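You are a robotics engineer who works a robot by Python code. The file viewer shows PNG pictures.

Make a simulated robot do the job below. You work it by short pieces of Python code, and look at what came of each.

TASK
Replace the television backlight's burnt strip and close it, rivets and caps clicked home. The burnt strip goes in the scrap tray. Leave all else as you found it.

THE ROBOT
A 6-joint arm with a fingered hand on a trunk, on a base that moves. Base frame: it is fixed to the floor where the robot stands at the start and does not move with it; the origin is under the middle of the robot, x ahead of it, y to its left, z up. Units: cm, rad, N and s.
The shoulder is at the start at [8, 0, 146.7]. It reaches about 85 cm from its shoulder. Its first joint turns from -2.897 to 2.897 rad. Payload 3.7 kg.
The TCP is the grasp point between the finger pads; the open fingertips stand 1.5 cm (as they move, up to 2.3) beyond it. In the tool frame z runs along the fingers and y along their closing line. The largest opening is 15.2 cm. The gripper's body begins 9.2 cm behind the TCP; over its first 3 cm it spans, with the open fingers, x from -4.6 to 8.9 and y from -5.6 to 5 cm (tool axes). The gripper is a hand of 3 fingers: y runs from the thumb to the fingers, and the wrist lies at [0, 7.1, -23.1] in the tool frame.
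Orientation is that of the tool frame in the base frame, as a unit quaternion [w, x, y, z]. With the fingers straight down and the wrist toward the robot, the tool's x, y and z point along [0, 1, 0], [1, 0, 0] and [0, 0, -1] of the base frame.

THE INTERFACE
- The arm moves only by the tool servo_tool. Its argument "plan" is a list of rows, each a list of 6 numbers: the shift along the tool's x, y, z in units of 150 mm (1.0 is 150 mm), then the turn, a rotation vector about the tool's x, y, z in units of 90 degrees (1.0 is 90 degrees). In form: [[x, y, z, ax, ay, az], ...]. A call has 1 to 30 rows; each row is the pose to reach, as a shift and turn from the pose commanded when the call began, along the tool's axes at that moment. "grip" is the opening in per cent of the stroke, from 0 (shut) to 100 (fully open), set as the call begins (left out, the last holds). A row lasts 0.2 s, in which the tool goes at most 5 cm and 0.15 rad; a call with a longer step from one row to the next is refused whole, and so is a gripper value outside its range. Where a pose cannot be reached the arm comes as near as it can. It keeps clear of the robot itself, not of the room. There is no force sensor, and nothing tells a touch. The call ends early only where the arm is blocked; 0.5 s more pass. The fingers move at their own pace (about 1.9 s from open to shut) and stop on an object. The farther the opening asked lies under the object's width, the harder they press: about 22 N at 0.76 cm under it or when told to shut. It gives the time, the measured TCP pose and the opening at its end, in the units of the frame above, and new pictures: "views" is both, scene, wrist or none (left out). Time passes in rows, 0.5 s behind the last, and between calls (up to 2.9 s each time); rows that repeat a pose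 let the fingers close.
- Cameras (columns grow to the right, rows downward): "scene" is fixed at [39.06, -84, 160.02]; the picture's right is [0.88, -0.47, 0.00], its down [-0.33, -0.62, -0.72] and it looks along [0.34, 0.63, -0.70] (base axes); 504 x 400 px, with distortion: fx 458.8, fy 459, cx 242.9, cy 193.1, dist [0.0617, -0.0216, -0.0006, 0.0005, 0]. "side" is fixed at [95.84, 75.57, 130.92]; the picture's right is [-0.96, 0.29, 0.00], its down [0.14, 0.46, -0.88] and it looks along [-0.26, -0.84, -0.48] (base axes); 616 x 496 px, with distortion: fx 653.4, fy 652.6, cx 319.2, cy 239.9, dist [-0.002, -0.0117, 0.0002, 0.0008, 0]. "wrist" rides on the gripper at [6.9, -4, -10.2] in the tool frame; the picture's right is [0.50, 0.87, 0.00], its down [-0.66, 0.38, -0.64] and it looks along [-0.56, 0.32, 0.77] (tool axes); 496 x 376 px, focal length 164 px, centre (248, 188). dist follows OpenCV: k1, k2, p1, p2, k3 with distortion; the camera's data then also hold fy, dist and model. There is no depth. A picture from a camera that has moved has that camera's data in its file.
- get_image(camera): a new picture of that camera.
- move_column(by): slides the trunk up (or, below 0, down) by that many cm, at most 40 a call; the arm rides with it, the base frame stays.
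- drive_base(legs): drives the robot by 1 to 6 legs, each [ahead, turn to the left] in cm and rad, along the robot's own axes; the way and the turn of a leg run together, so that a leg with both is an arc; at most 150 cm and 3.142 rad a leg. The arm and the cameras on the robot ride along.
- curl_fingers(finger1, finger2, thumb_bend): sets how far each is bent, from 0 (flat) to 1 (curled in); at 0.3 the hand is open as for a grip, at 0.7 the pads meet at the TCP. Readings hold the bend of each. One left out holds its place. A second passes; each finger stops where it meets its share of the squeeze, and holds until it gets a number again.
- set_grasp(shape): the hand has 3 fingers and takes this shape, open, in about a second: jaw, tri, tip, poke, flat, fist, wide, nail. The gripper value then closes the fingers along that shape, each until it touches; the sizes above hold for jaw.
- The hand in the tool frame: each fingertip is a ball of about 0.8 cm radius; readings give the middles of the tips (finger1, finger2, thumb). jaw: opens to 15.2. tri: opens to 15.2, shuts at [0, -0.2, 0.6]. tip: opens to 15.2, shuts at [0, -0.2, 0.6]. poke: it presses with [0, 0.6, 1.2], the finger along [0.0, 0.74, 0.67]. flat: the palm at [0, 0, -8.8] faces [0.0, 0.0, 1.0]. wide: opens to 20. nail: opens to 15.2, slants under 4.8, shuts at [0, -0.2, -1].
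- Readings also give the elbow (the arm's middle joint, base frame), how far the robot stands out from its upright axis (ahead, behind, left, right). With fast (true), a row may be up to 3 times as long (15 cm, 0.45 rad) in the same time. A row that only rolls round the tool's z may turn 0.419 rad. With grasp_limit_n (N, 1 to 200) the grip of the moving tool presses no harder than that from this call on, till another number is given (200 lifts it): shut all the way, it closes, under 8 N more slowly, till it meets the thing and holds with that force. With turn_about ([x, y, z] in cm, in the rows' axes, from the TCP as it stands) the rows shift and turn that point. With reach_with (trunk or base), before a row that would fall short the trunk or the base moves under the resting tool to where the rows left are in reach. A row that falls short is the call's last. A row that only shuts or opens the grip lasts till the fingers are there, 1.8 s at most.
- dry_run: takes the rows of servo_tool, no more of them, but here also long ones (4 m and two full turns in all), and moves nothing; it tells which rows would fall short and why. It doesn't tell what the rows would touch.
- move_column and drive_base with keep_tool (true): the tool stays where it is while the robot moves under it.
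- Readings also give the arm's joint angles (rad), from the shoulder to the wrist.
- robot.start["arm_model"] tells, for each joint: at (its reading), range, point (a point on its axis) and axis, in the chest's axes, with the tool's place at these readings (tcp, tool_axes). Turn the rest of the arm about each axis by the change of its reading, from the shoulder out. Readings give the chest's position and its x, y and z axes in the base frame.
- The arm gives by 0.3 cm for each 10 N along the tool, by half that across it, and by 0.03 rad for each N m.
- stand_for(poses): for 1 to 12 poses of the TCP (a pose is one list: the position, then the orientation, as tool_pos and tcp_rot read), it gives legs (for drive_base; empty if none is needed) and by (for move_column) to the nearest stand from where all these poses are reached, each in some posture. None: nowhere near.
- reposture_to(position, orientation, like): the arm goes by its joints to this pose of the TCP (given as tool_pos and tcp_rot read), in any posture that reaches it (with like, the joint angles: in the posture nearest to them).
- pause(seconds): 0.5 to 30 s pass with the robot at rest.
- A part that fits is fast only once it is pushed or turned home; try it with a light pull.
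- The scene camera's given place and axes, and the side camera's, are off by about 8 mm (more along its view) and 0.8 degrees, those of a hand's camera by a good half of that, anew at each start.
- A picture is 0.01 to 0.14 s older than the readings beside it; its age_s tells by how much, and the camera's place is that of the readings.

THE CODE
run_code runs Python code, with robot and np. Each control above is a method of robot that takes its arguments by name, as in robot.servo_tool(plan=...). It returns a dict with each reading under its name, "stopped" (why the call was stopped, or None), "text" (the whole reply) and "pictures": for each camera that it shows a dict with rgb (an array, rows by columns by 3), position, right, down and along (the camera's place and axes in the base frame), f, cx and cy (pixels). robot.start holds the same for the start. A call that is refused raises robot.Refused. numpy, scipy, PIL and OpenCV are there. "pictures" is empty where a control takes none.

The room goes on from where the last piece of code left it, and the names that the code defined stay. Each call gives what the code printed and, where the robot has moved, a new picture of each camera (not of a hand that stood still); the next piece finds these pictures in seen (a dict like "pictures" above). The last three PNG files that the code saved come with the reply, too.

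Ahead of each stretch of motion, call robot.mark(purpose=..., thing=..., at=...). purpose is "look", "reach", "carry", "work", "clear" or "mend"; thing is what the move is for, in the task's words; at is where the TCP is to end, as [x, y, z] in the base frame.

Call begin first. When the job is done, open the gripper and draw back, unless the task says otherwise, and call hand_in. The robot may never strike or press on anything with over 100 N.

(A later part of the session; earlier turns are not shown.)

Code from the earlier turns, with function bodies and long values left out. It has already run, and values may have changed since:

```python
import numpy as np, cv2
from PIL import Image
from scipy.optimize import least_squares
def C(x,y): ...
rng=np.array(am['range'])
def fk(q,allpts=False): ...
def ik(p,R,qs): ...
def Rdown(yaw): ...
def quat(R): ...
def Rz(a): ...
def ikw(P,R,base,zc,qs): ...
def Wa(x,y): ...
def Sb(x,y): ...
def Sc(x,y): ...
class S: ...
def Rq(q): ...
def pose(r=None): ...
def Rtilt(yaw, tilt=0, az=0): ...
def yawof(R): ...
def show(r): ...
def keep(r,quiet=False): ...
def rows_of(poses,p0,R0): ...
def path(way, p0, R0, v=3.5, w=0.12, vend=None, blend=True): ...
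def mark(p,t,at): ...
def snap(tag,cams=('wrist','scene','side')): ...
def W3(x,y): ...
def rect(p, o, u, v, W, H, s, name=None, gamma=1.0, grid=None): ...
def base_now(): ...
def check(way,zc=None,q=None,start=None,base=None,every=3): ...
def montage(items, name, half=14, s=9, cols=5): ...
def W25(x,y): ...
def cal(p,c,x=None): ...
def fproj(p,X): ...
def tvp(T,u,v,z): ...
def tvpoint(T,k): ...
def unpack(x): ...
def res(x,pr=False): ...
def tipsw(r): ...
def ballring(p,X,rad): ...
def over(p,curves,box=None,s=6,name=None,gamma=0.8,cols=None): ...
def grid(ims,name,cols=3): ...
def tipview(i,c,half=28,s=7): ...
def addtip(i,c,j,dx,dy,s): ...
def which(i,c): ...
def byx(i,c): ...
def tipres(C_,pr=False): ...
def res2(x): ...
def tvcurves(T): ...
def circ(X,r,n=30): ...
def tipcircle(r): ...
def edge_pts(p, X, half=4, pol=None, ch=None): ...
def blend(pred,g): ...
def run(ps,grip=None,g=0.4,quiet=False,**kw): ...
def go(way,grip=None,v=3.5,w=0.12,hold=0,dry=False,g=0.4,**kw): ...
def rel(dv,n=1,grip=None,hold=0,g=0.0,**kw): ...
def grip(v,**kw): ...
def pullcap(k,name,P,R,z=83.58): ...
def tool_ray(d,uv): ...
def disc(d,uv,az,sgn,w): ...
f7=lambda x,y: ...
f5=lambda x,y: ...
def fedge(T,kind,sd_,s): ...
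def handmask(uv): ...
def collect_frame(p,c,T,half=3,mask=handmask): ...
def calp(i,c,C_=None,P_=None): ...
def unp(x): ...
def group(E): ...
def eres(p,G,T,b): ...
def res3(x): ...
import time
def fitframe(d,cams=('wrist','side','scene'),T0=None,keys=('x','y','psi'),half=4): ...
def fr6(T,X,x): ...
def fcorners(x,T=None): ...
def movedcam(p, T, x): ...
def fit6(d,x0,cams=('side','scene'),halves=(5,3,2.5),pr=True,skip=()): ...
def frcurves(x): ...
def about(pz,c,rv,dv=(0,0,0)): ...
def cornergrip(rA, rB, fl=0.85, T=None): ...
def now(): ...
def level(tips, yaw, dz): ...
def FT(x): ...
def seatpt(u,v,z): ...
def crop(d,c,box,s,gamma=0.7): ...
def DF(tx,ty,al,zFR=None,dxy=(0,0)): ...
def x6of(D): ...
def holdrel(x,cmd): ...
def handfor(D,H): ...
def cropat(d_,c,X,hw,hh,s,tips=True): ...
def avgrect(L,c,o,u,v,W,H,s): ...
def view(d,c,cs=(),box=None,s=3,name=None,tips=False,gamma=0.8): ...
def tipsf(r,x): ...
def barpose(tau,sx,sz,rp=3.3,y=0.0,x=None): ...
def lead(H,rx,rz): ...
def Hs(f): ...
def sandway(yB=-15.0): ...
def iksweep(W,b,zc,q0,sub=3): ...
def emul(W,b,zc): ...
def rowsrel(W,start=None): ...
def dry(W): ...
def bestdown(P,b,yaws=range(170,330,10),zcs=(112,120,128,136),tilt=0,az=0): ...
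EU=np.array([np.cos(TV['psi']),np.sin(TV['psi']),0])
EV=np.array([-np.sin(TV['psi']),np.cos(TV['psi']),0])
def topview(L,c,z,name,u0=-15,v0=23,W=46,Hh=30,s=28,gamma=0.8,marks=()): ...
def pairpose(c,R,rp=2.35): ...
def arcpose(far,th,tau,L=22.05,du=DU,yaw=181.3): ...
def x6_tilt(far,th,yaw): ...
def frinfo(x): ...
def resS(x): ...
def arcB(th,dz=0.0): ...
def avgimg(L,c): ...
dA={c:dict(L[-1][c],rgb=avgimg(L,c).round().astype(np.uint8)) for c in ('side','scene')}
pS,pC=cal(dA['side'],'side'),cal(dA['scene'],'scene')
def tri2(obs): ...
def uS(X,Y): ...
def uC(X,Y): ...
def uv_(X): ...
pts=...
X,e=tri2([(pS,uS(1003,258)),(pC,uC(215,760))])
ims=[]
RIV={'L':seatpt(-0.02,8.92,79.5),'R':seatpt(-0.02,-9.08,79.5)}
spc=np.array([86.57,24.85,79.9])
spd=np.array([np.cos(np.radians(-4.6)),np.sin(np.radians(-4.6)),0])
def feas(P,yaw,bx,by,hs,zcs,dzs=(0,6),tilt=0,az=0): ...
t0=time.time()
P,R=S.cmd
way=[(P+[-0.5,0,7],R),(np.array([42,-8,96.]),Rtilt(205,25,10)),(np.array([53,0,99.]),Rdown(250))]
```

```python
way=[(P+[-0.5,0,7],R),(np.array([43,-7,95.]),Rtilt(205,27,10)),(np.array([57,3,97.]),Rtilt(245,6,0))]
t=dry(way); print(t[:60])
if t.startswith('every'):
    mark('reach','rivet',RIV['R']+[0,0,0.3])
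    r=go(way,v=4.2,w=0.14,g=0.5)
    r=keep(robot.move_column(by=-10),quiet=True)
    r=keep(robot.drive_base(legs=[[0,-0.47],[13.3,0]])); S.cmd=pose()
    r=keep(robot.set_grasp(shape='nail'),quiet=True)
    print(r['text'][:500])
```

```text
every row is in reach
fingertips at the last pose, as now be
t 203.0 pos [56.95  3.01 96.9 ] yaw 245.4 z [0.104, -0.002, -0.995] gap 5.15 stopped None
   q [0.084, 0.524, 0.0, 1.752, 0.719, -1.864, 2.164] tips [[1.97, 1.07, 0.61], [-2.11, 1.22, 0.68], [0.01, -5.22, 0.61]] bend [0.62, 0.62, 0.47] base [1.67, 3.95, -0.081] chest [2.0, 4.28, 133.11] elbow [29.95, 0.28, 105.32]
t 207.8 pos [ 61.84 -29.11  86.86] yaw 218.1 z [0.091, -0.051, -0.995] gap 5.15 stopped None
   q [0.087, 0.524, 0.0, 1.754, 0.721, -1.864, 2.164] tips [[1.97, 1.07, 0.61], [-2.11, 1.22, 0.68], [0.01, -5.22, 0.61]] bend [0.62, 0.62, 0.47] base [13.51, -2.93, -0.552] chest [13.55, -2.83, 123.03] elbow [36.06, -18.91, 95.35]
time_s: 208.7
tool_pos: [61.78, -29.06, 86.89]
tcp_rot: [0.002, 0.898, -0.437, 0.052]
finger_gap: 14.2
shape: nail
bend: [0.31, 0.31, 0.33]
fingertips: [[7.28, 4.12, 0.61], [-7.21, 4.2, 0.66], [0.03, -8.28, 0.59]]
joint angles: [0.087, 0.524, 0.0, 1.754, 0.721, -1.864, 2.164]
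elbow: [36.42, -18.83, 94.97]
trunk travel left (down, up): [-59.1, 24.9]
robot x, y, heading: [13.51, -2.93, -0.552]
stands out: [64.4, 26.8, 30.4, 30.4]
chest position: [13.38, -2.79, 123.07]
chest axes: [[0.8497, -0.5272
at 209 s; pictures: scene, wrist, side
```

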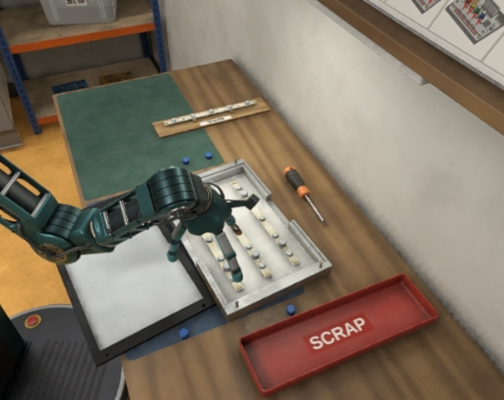

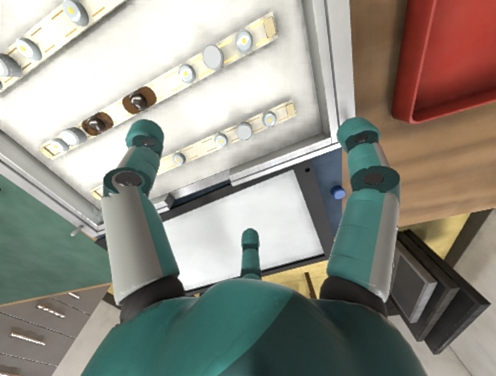

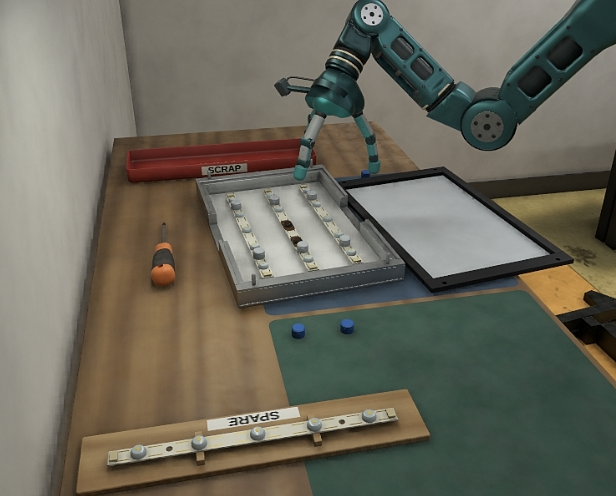

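```python
RR=Rdown(240.4)
way=[(RIV['R']+[-3,0.1,6.3],Rtilt(233,2,-30)),(RIV['R']+[0,0,4.0],RR)]
print(dry(way+[(RIV['R']+[0,0,0.2],RR)])[:200])
r=go(way,grip=22,v=1.7,w=0.06,hold=1)
d=snap('aboveRR')
def ring(c,rr,n=40): a=np.linspace(0,2*np.pi,n); return np.c_[c[0]+rr*np.cos(a),c[1]+rr*np.sin(a),np.full(n,c[2])]
def stripcurves(c,dirv,z=79.5,hw=0.81,hl=15.15):
    dirv=np.array(dirv,float); n=np.cross([0,0,1],dirv); c=np.array([c[0],c[1],z])
    pts=[c+a*hl*dirv+b*hw*n for a,b in ((1,1),(1,-1),(-1,-1),(-1,1),(1,1))]
    return [np.linspace(pts[i],pts[i+1],12) for i in range(4)]
cs=[ring(RIV[k]+[0,0,1.1],0.825) for k in 'LR']+stripcurves(seatpt(-0.02,-0.08,0),EV)
view(d,'wrist',cs=cs,box=(170,110,330,250),s=7,name='a.png',tips=True,gamma=1.3);
view(d,'side',cs=cs,box=(220,130,340,230),s=8,name='b.png',tips=True);
view(S.pics[29],'wrist',box=(170,110,330,250),s=7,name='c.png',tips=True,gamma=1.0);
```

```text
every row is in reach
fingertips at the last pose, as now bent (base frame): [[75.5, -36.8, 79.1], [62.9, -29.7, 79.1], [75.5, -22.2, 79.2]]
t 211.3 pos [ 71.39 -29.64  83.55] yaw 240.3 z [0.002, -0.001, -1.0] gap 4.09 stopped None
   q [-0.012, 0.92, 0.0, 0.84, 0.709, -1.731, 1.672] tips [[1.98, 1.17, -0.97], [-2.11, 1.15, -1.03], [0.02, -3.19, -0.87]] bend [0.68, 0.68, 0.5] base [13.51, -2.93, -0.552] chest [13.39, -2.79, 123.07] elbow [45.01, -22.11, 105.29]
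at 211 s; pictures: scene, wrist, side, a.png, b.png, c.png
```

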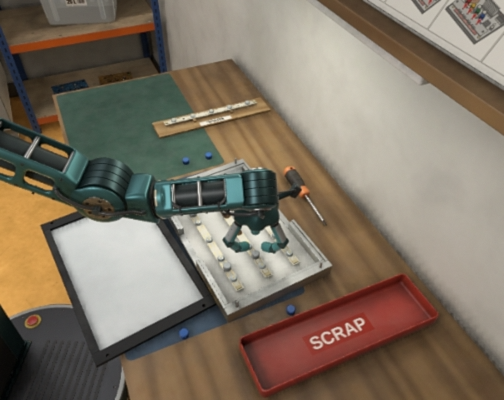

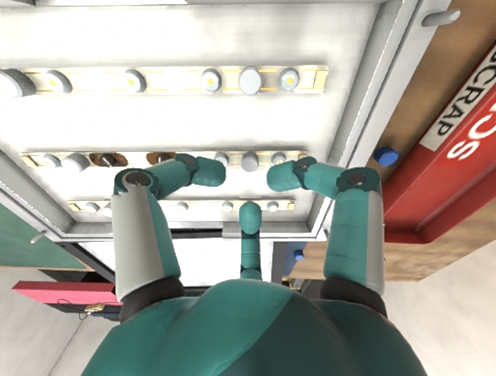

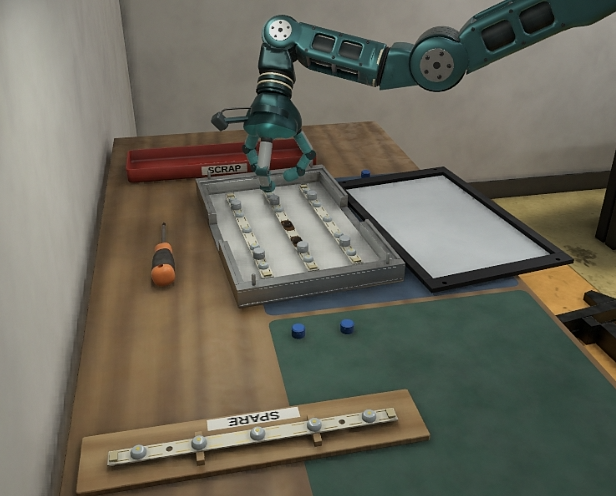

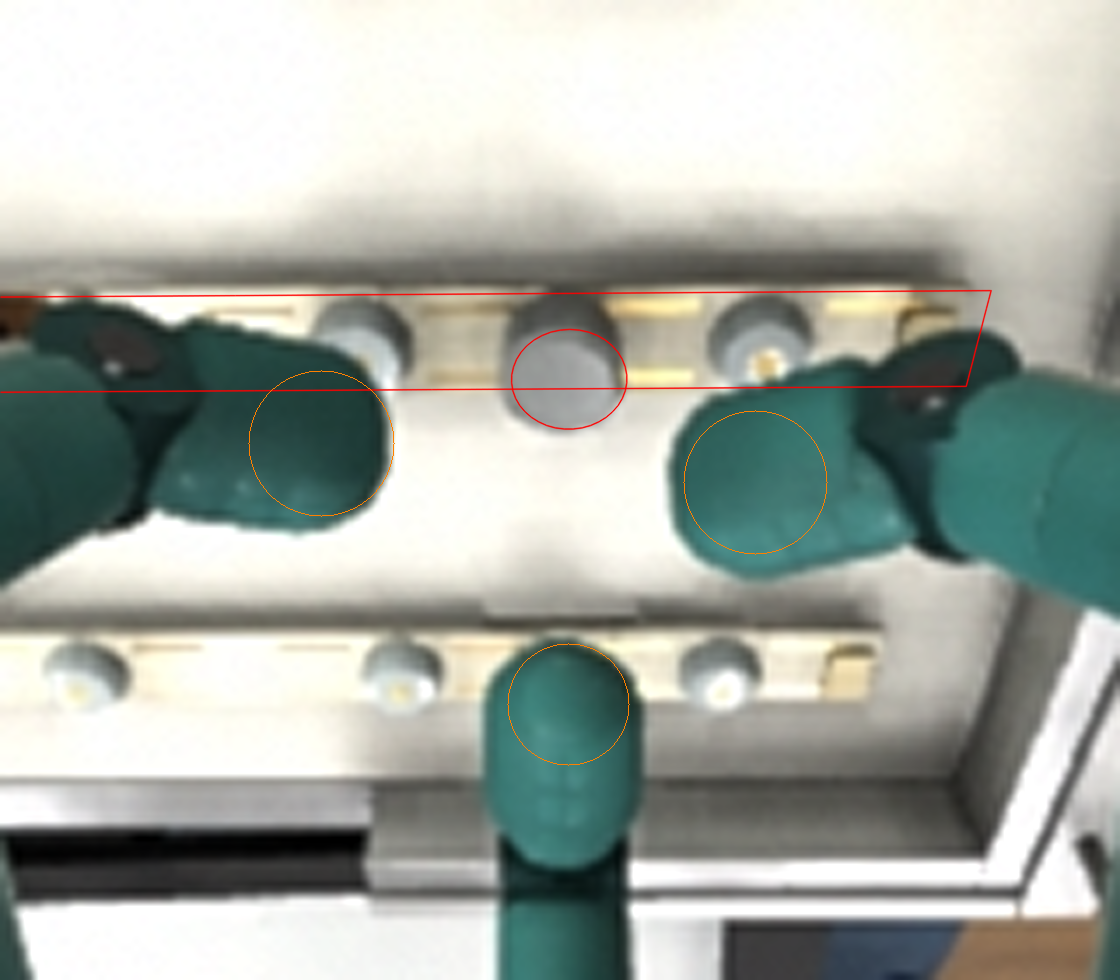

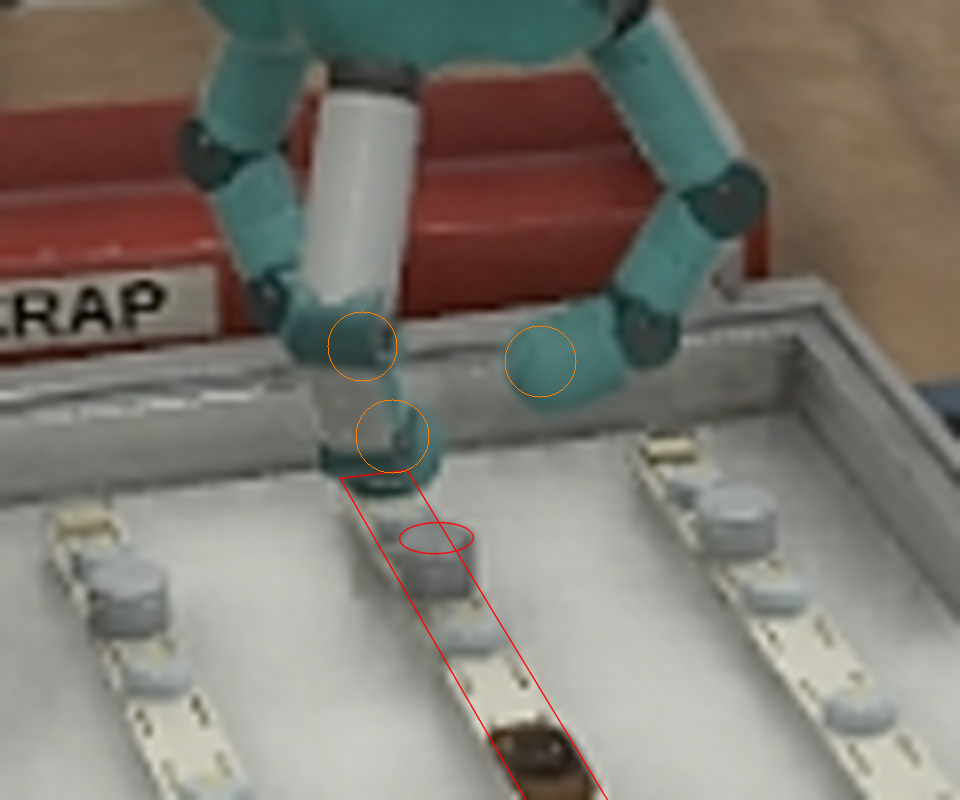

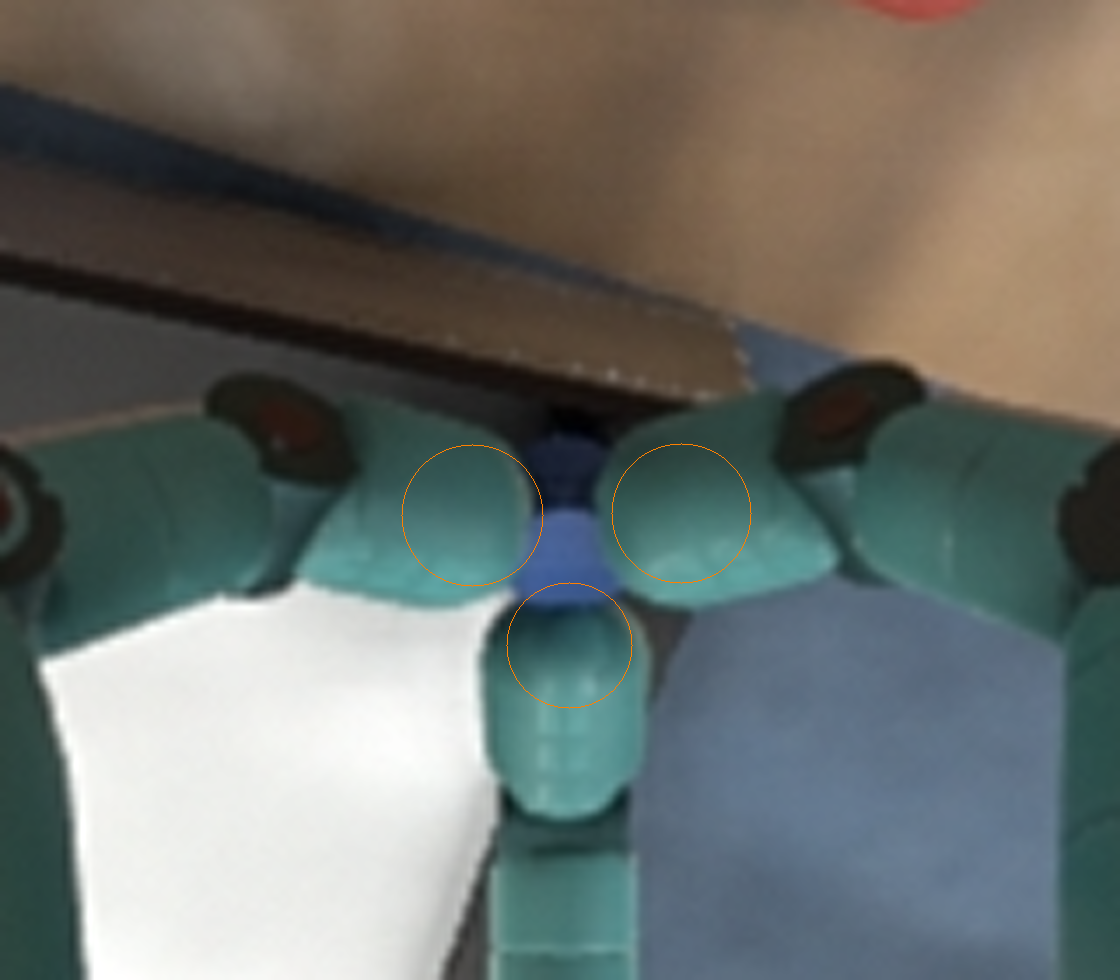

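```python
PR=RIV['R']+[0.03,0.0,0.15]
r=go([(PR+[0,0,1.0],RR),(PR,RR,0.8)],v=2.0,g=0.2)
r=grip(0,grasp_limit_n=15)
d0=snap('gripRR'); print(tipsw(r).round(2),tipcircle(r))
mark('work','rivet',PR+[0,0,3])
r=run([(PR+[0,0,z],RR) for z in (0.3,0.6,0.9,1.2)],g=0.0)
d=snap('pullRR'); print(tipsw(r).round(2))
Image.fromarray(np.hstack([view(x,'wrist',box=(205,135,295,225),s=7,tips=False,gamma=0.7) for x in (d0,d)])).save('a.png')
Image.fromarray(np.hstack([view(x,'side',box=(240,165,315,230),s=9,gamma=0.8) for x in (d0,d)])).save('b.png')
Image.fromarray(np.hstack([view(x,'scene',box=(225,220,290,285),s=9,gamma=0.8) for x in (d0,d)])).save('c.png')
```

```text
t 212.8 pos [ 71.38 -29.7   79.64] yaw 240.3 z [0.0, -0.0, -1.0] gap 3.39 stopped None
   q [-0.012, 0.932, 0.0, 0.667, 0.698, -1.607, 1.567] tips [[2.07, 1.21, -1.02], [-2.11, 1.15, -1.03], [-0.07, -2.48, -1.02]] bend [0.67, 0.67, 0.53] base [13.51, -2.93, -0.552] chest [13.38, -2.79, 123.07] elbow [45.27, -22.44, 105.49]
t 214.3 pos [ 71.38 -29.75  79.63] yaw 240.3 z [0.002, -0.001, -1.0] gap 1.41 stopped None
   q [-0.012, 0.932, 0.0, 0.667, 0.698, -1.607, 1.567] tips [[1.19, 0.65, -1.01], [-1.19, 0.71, -1.11], [0.11, -1.49, -1.06]] bend [0.73, 0.73, 0.58] base [13.51, -2.93, -0.552] chest [13.39, -2.81, 123.07] elbow [45.27, -22.44, 105.49]
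   tip circle: tool [-0.019 -0.082  1.414] world [ 71.402 -29.668  80.69 ]
[[ 72.09 -30.9   80.64]
 [ 69.99 -29.78  80.74]
 [ 72.21 -28.51  80.69]] [ 71.402 -29.668  80.69 ]
t 215.6 pos [ 71.39 -29.41  80.85] yaw 240.3 z [0.002, 0.001, -1.0] gap 1.31 stopped None
   q [-0.012, 0.925, 0.0, 0.728, 0.702, -1.648, 1.602] tips [[1.19, 0.65, -1.01], [-1.15, 0.7, -1.0], [-0.01, -1.52, -0.99]] bend [0.73, 0.73, 0.58] base [13.51, -2.93, -0.552] chest [13.41, -2.81, 123.07] elbow [45.35, -22.12, 105.58]
[[ 72.1  -30.57  81.86]
 [ 70.04 -29.45  81.85]
 [ 72.13 -28.09  81.84]]
at 216 s; pictures: scene, wrist, side, a.png, b.png, c.png
```

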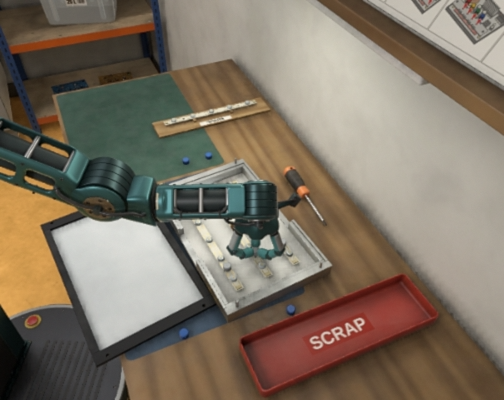

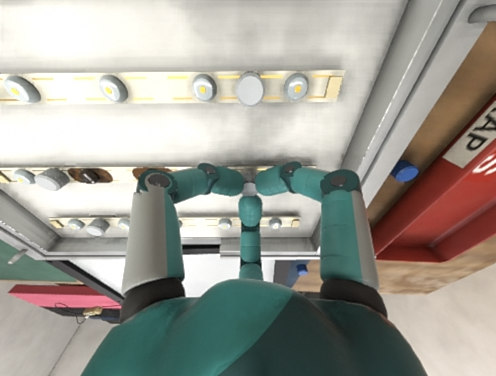

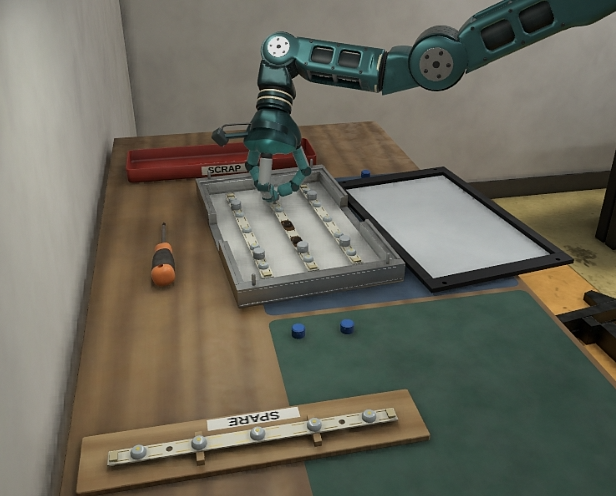

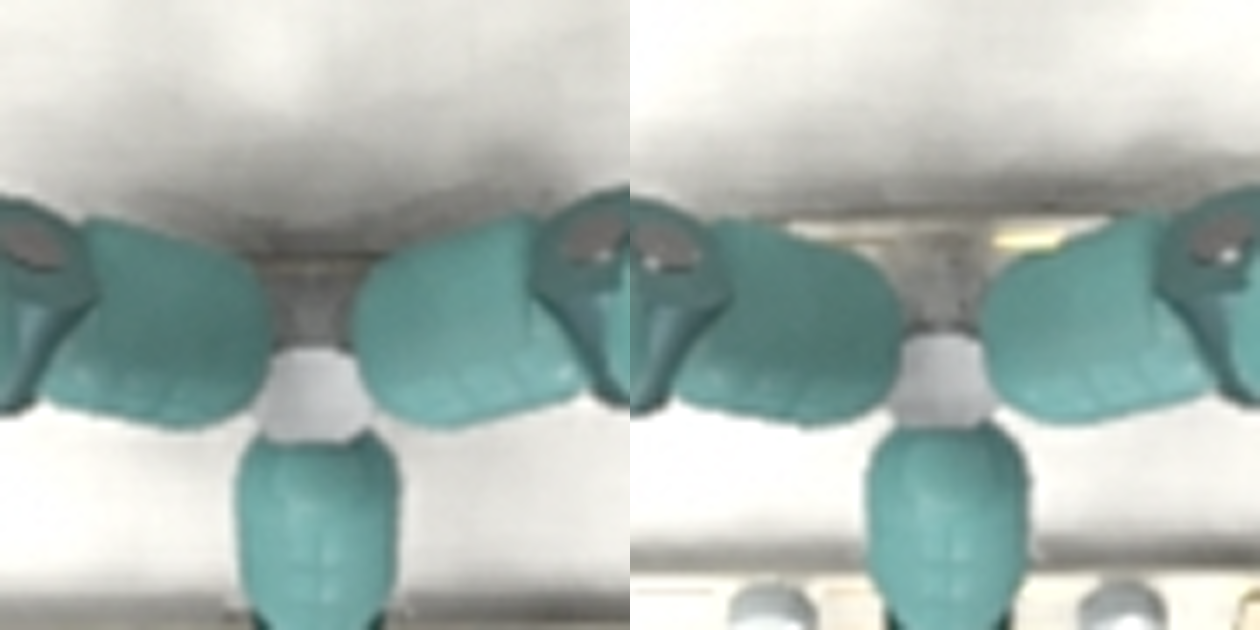

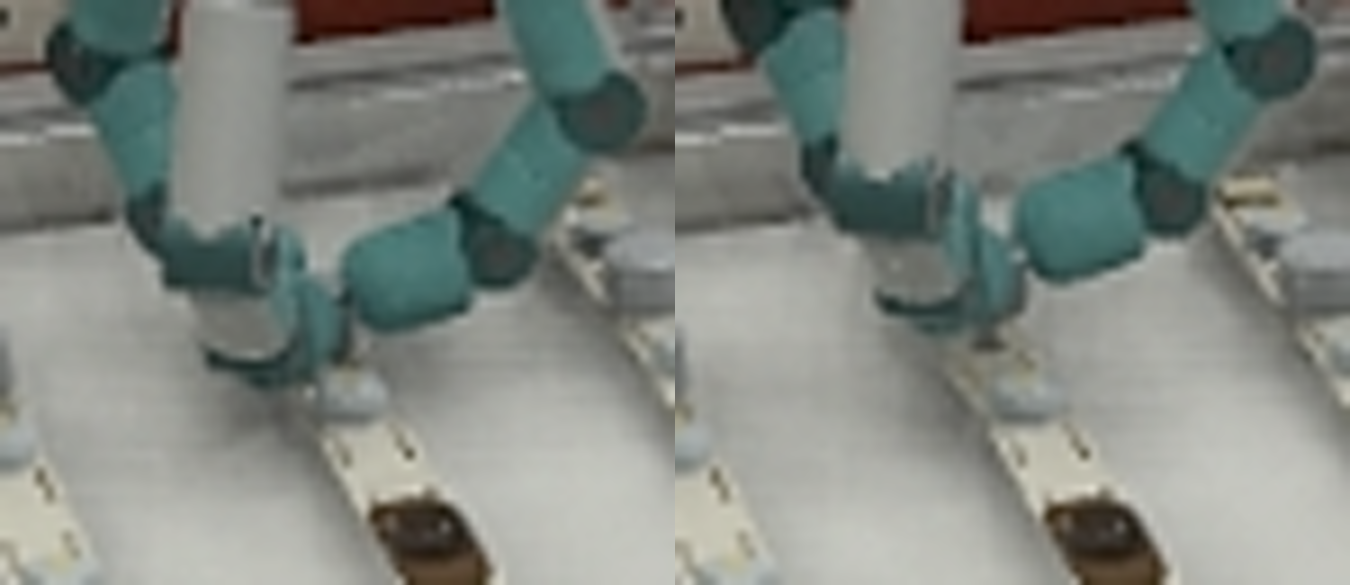

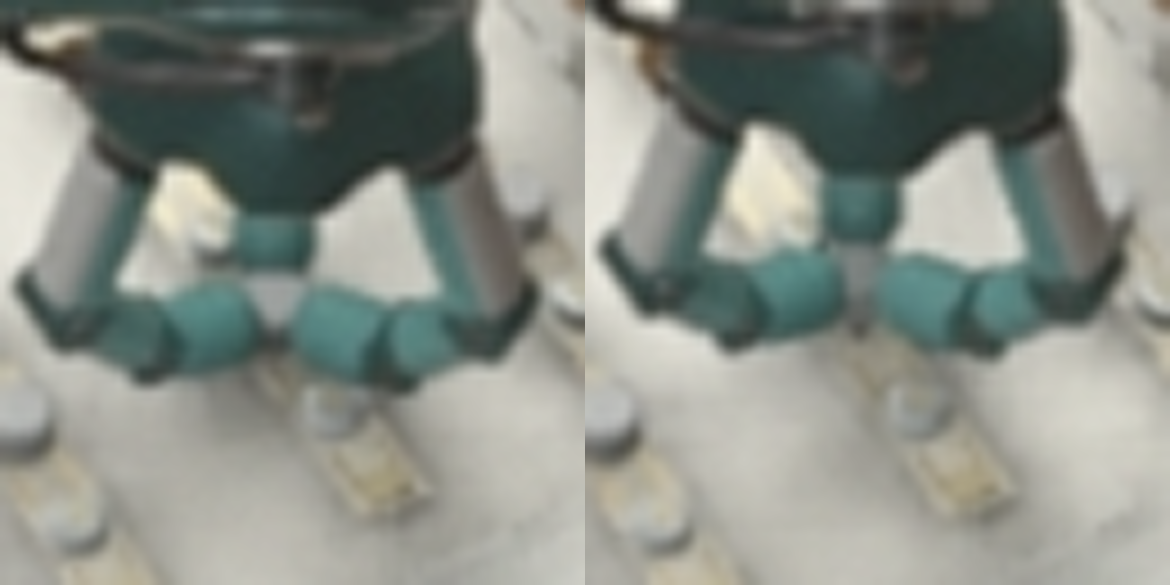

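```python
r=run([(PR+[0,0,z],RR) for z in (1.8,2.6,3.4)],g=0.0)
d=snap('upRR'); print(tipsw(r).round(2))
view(d,'wrist',box=(195,120,305,230),s=9,tips=False,gamma=0.8,name='a.png')
view(d,'side',box=(240,150,315,225),s=12,gamma=0.9,name='b.png')
view(d,'scene',box=(225,210,295,285),s=12,gamma=0.9,name='c.png');
```

```text
t 216.6 pos [ 71.47 -29.62  83.  ] yaw 240.3 z [0.004, 0.001, -1.0] gap 1.31 stopped None
   q [-0.014, 0.923, 0.0, 0.812, 0.707, -1.71, 1.656] tips [[1.19, 0.65, -1.01], [-1.15, 0.7, -1.0], [-0.01, -1.52, -0.99]] bend [0.73, 0.73, 0.58] base [13.51, -2.93, -0.552] chest [13.38, -2.79, 123.07] elbow [45.35, -22.12, 105.58]
[[ 72.18 -30.77  84.01]
 [ 70.12 -29.66  83.99]
 [ 72.21 -28.3   83.99]]
at 217 s; pictures: scene, wrist, side, a.png, b.png, c.png
```

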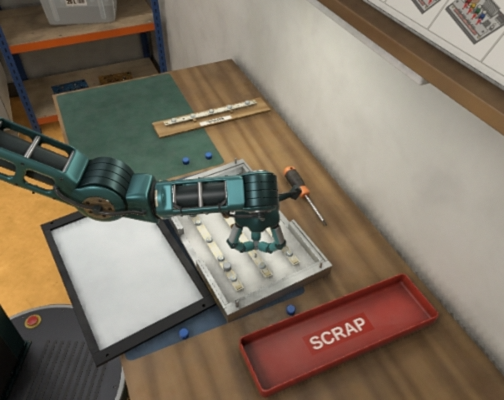

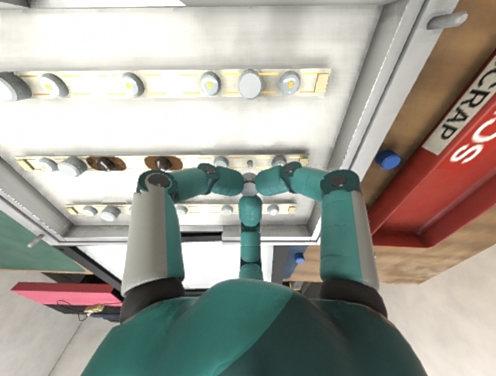

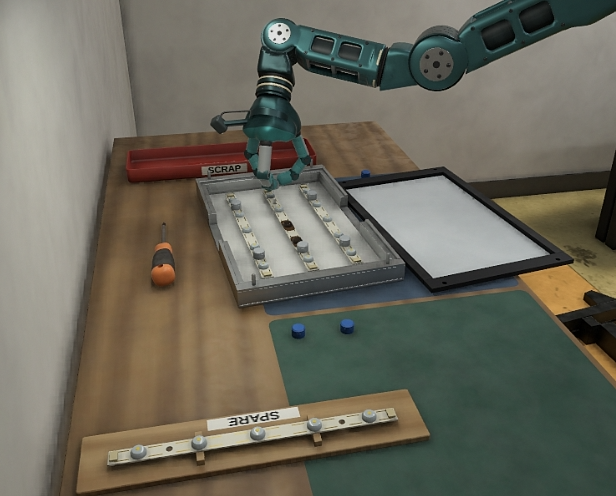

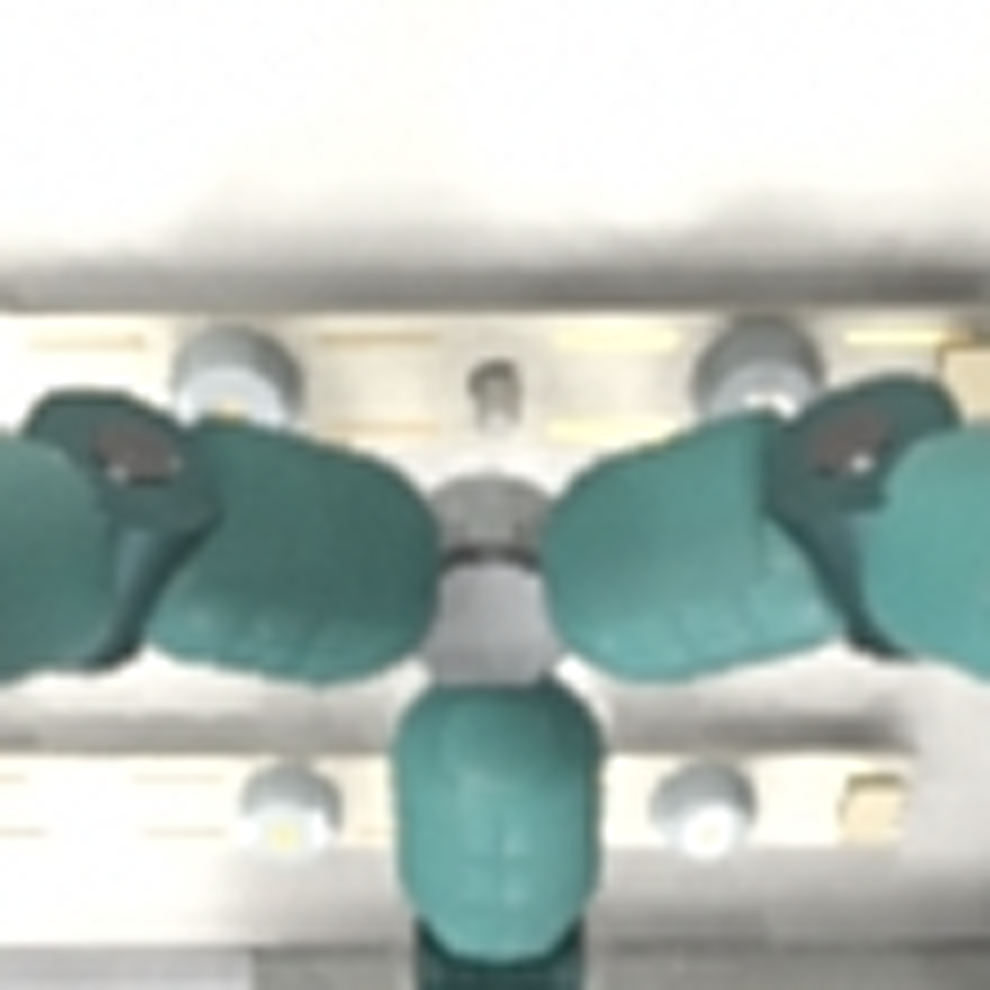

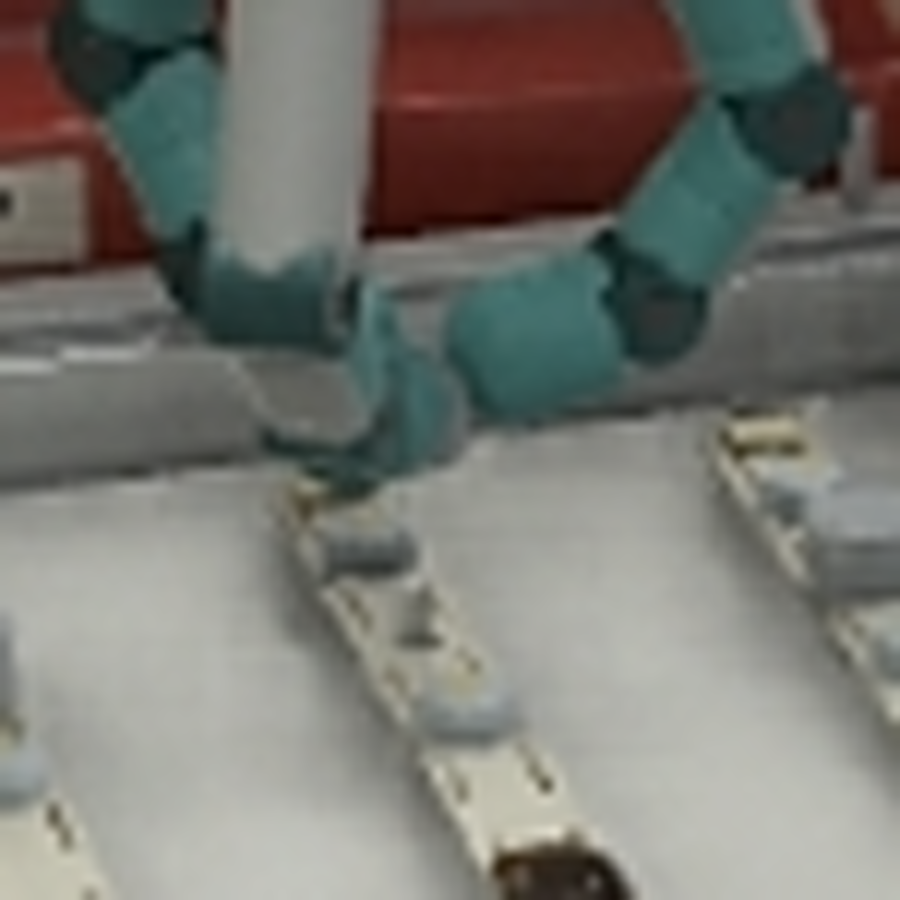

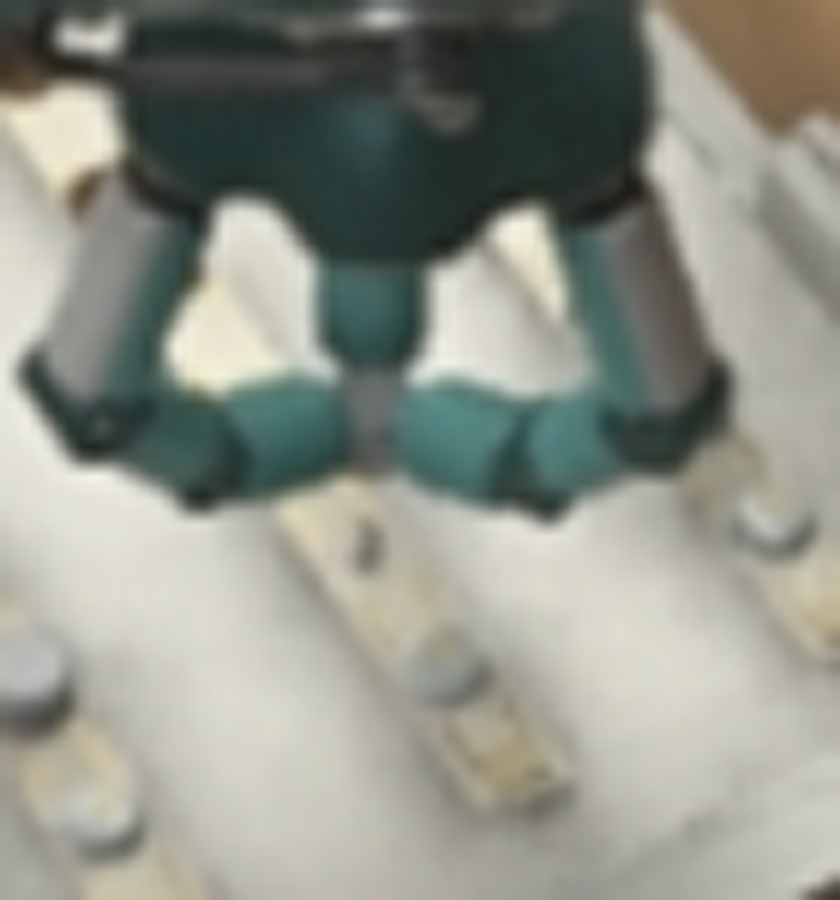

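```python
from PIL import Image
d=snap('r0')
print(type(d), d.keys() if hasattr(d,'keys') else None)
view(d,'scene',s=2,name='a.png')
view(d,'side',s=2,name='b.png')
view(d,'wrist',s=2,name='c.png')
```

```text
<class 'dict'> dict_keys(['wrist', 'scene', 'side', 'r', 'tag'])
at 217 s; pictures: a.png, b.png, c.png
```

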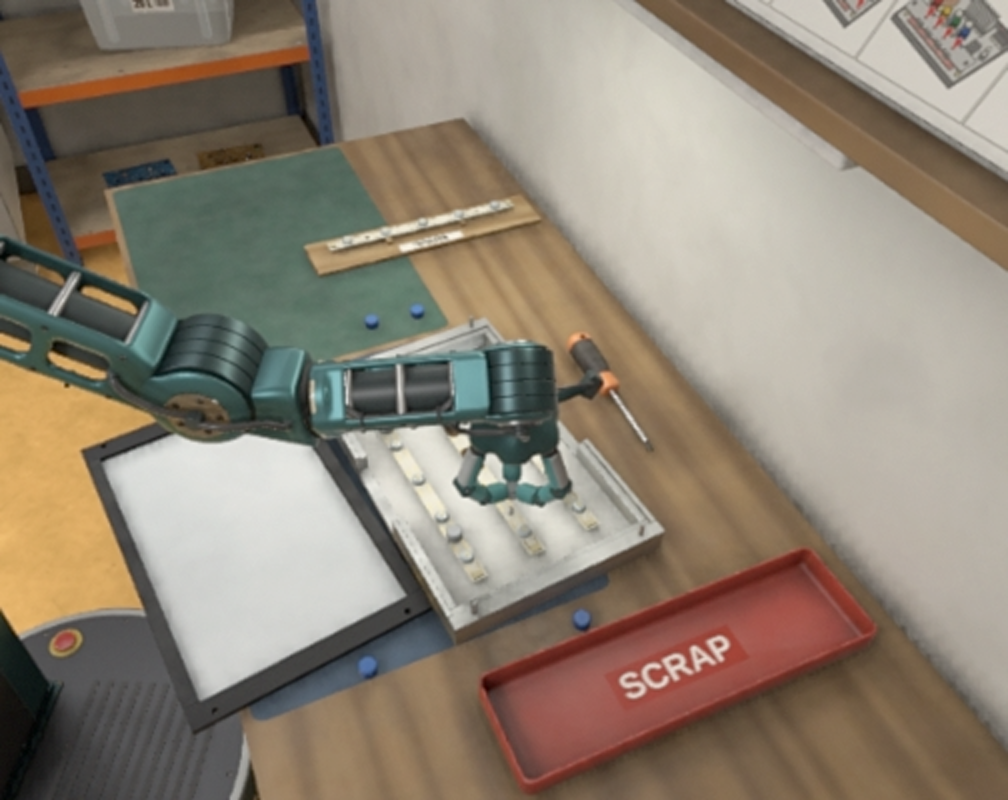

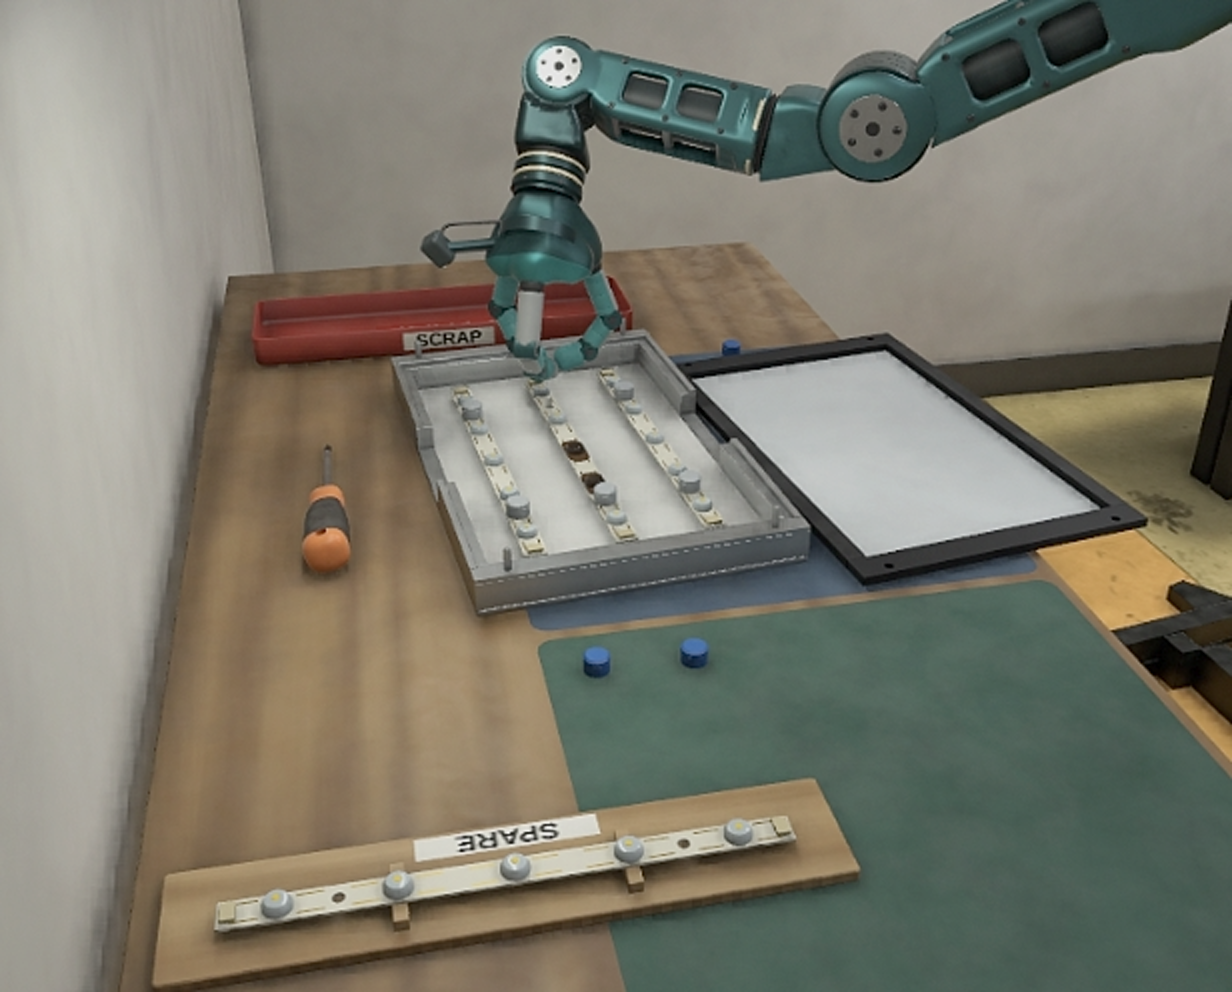

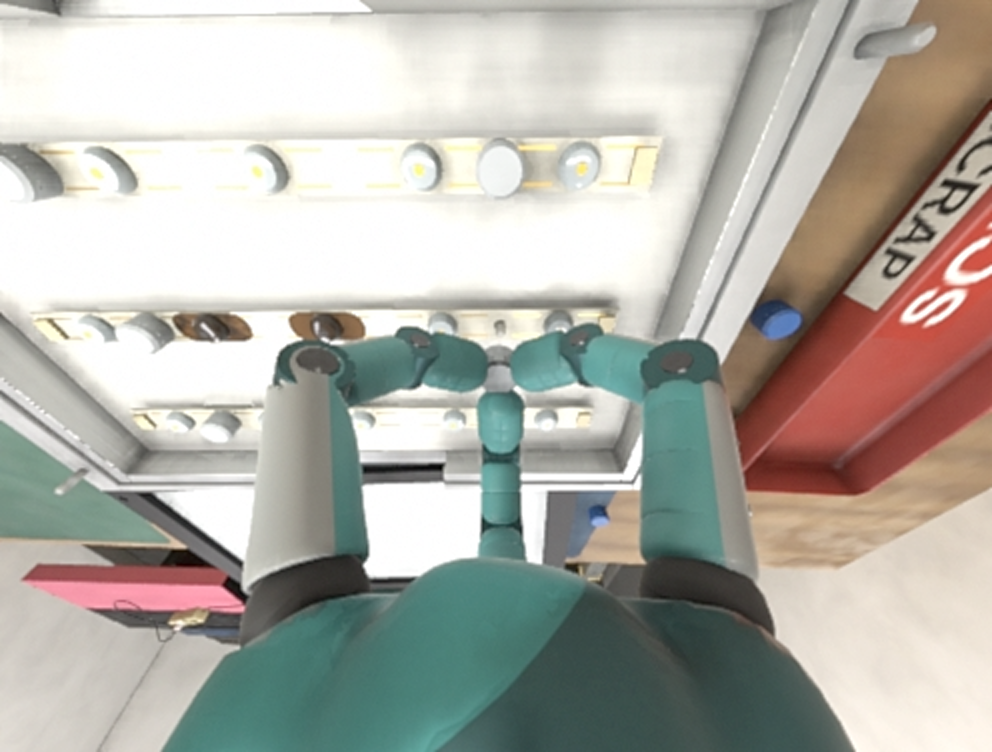

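```python
for l in S.log:
    if 'tool_pos' in l:
        p=l['tool_pos']
        if p[1]>3 and p[2]<80.5: print(l['time_s'],p,l['finger_gap'],l['shape'])
PK1=np.array([64.0,8.0,0]); PK2=np.array([64.5,13.5,0])
way=[(np.array([71.0,-27,86.0]),RR),(np.array([64.6,4,86.0]),RR),(np.array([64,8,82.0]),RR),(np.array([64,8,78.7]),RR)]
q=check(way)
```

```text
34.7 [70.9, 8.29, 79.92] 1.38 jaw
35.4 [70.88, 8.46, 79.78] 1.37 jaw
36.5 [70.87, 8.46, 79.79] 3.36 jaw
45.3 [77.83, 7.97, 79.77] 1.38 jaw
46.7 [77.84, 7.97, 79.8] 3.41 jaw
0 [ 71.341 -28.9    83.825] 240 [-0.019  0.901  0.887  0.713 -1.745  1.699] err 0.00 elbow [ 45.112 -21.69  104.643]
3 [ 69.637 -20.4    86.   ] 240 [-0.149  0.723  1.339  0.733 -1.872  1.98 ] err 0.00 elbow [ 43.389 -16.861  99.809]
6 [ 67.631 -10.682  86.   ] 240 [-0.331  0.585  1.611  0.7   -1.872  2.195] err 0.00 elbow [ 41.438 -11.746  96.563]
9 [65.625 -0.964 86.   ] 240 [-0.549  0.507  1.761  0.617 -1.823  2.381] err 0.00 elbow [39.817 -7.046 94.936]
12 [64.088  7.413 82.587] 240 [-0.753  0.439  1.734  0.508 -1.657  2.469] err 0.00 elbow [37.526 -3.446 93.683]
14 [64.   8.  78.7] 240 [-0.767  0.395  1.649  0.499 -1.538  2.418] err 0.00 elbow [36.193 -3.478 92.933]
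at 217 s; pictures: none, as the robot has not moved
```

```python
mark('carry','right rivet of the burnt strip (park on the mat)',[64,8,78.65])
way=[(np.array([71.0,-27,86.0]),RR),(np.array([64.6,4,86.0]),RR,4.0),(np.array([64,8,82.0]),RR,3),(np.array([64,8,79.6]),RR,1.6),(np.array([64,8,78.62]),RR,0.6)]
r=go(way)
tipcircle(r)
d=snap('pk1')
view(d,'wrist',box=(170,110,330,250),s=6,name='a.png',tips=True)
p=cal(d['side'],'side'); u=fproj(p,np.array([[64,8,79]]))[0]
view(d,'side',box=(u[0]-60,u[1]-60,u[0]+60,u[1]+40),s=7,name='b.png')
```

```text
t 220.3 pos [63.96  8.13 78.66] yaw 240.3 z [0.002, -0.001, -1.0] gap 1.31 stopped None
   q [-0.771, 0.391, 0.0, 1.655, 0.497, -1.536, 2.419] tips [[1.19, 0.65, -1.01], [-1.15, 0.7, -1.0], [-0.01, -1.52, -0.99]] bend [0.73, 0.73, 0.58] base [13.51, -2.93, -0.552] chest [13.38, -2.78, 123.07] elbow [36.25, -3.86, 92.79]
   tip circle: tool [ 0.003 -0.111  1.41 ] world [64.016  8.225 79.66 ]
at 220 s; pictures: scene, wrist, side, a.png, b.png
```

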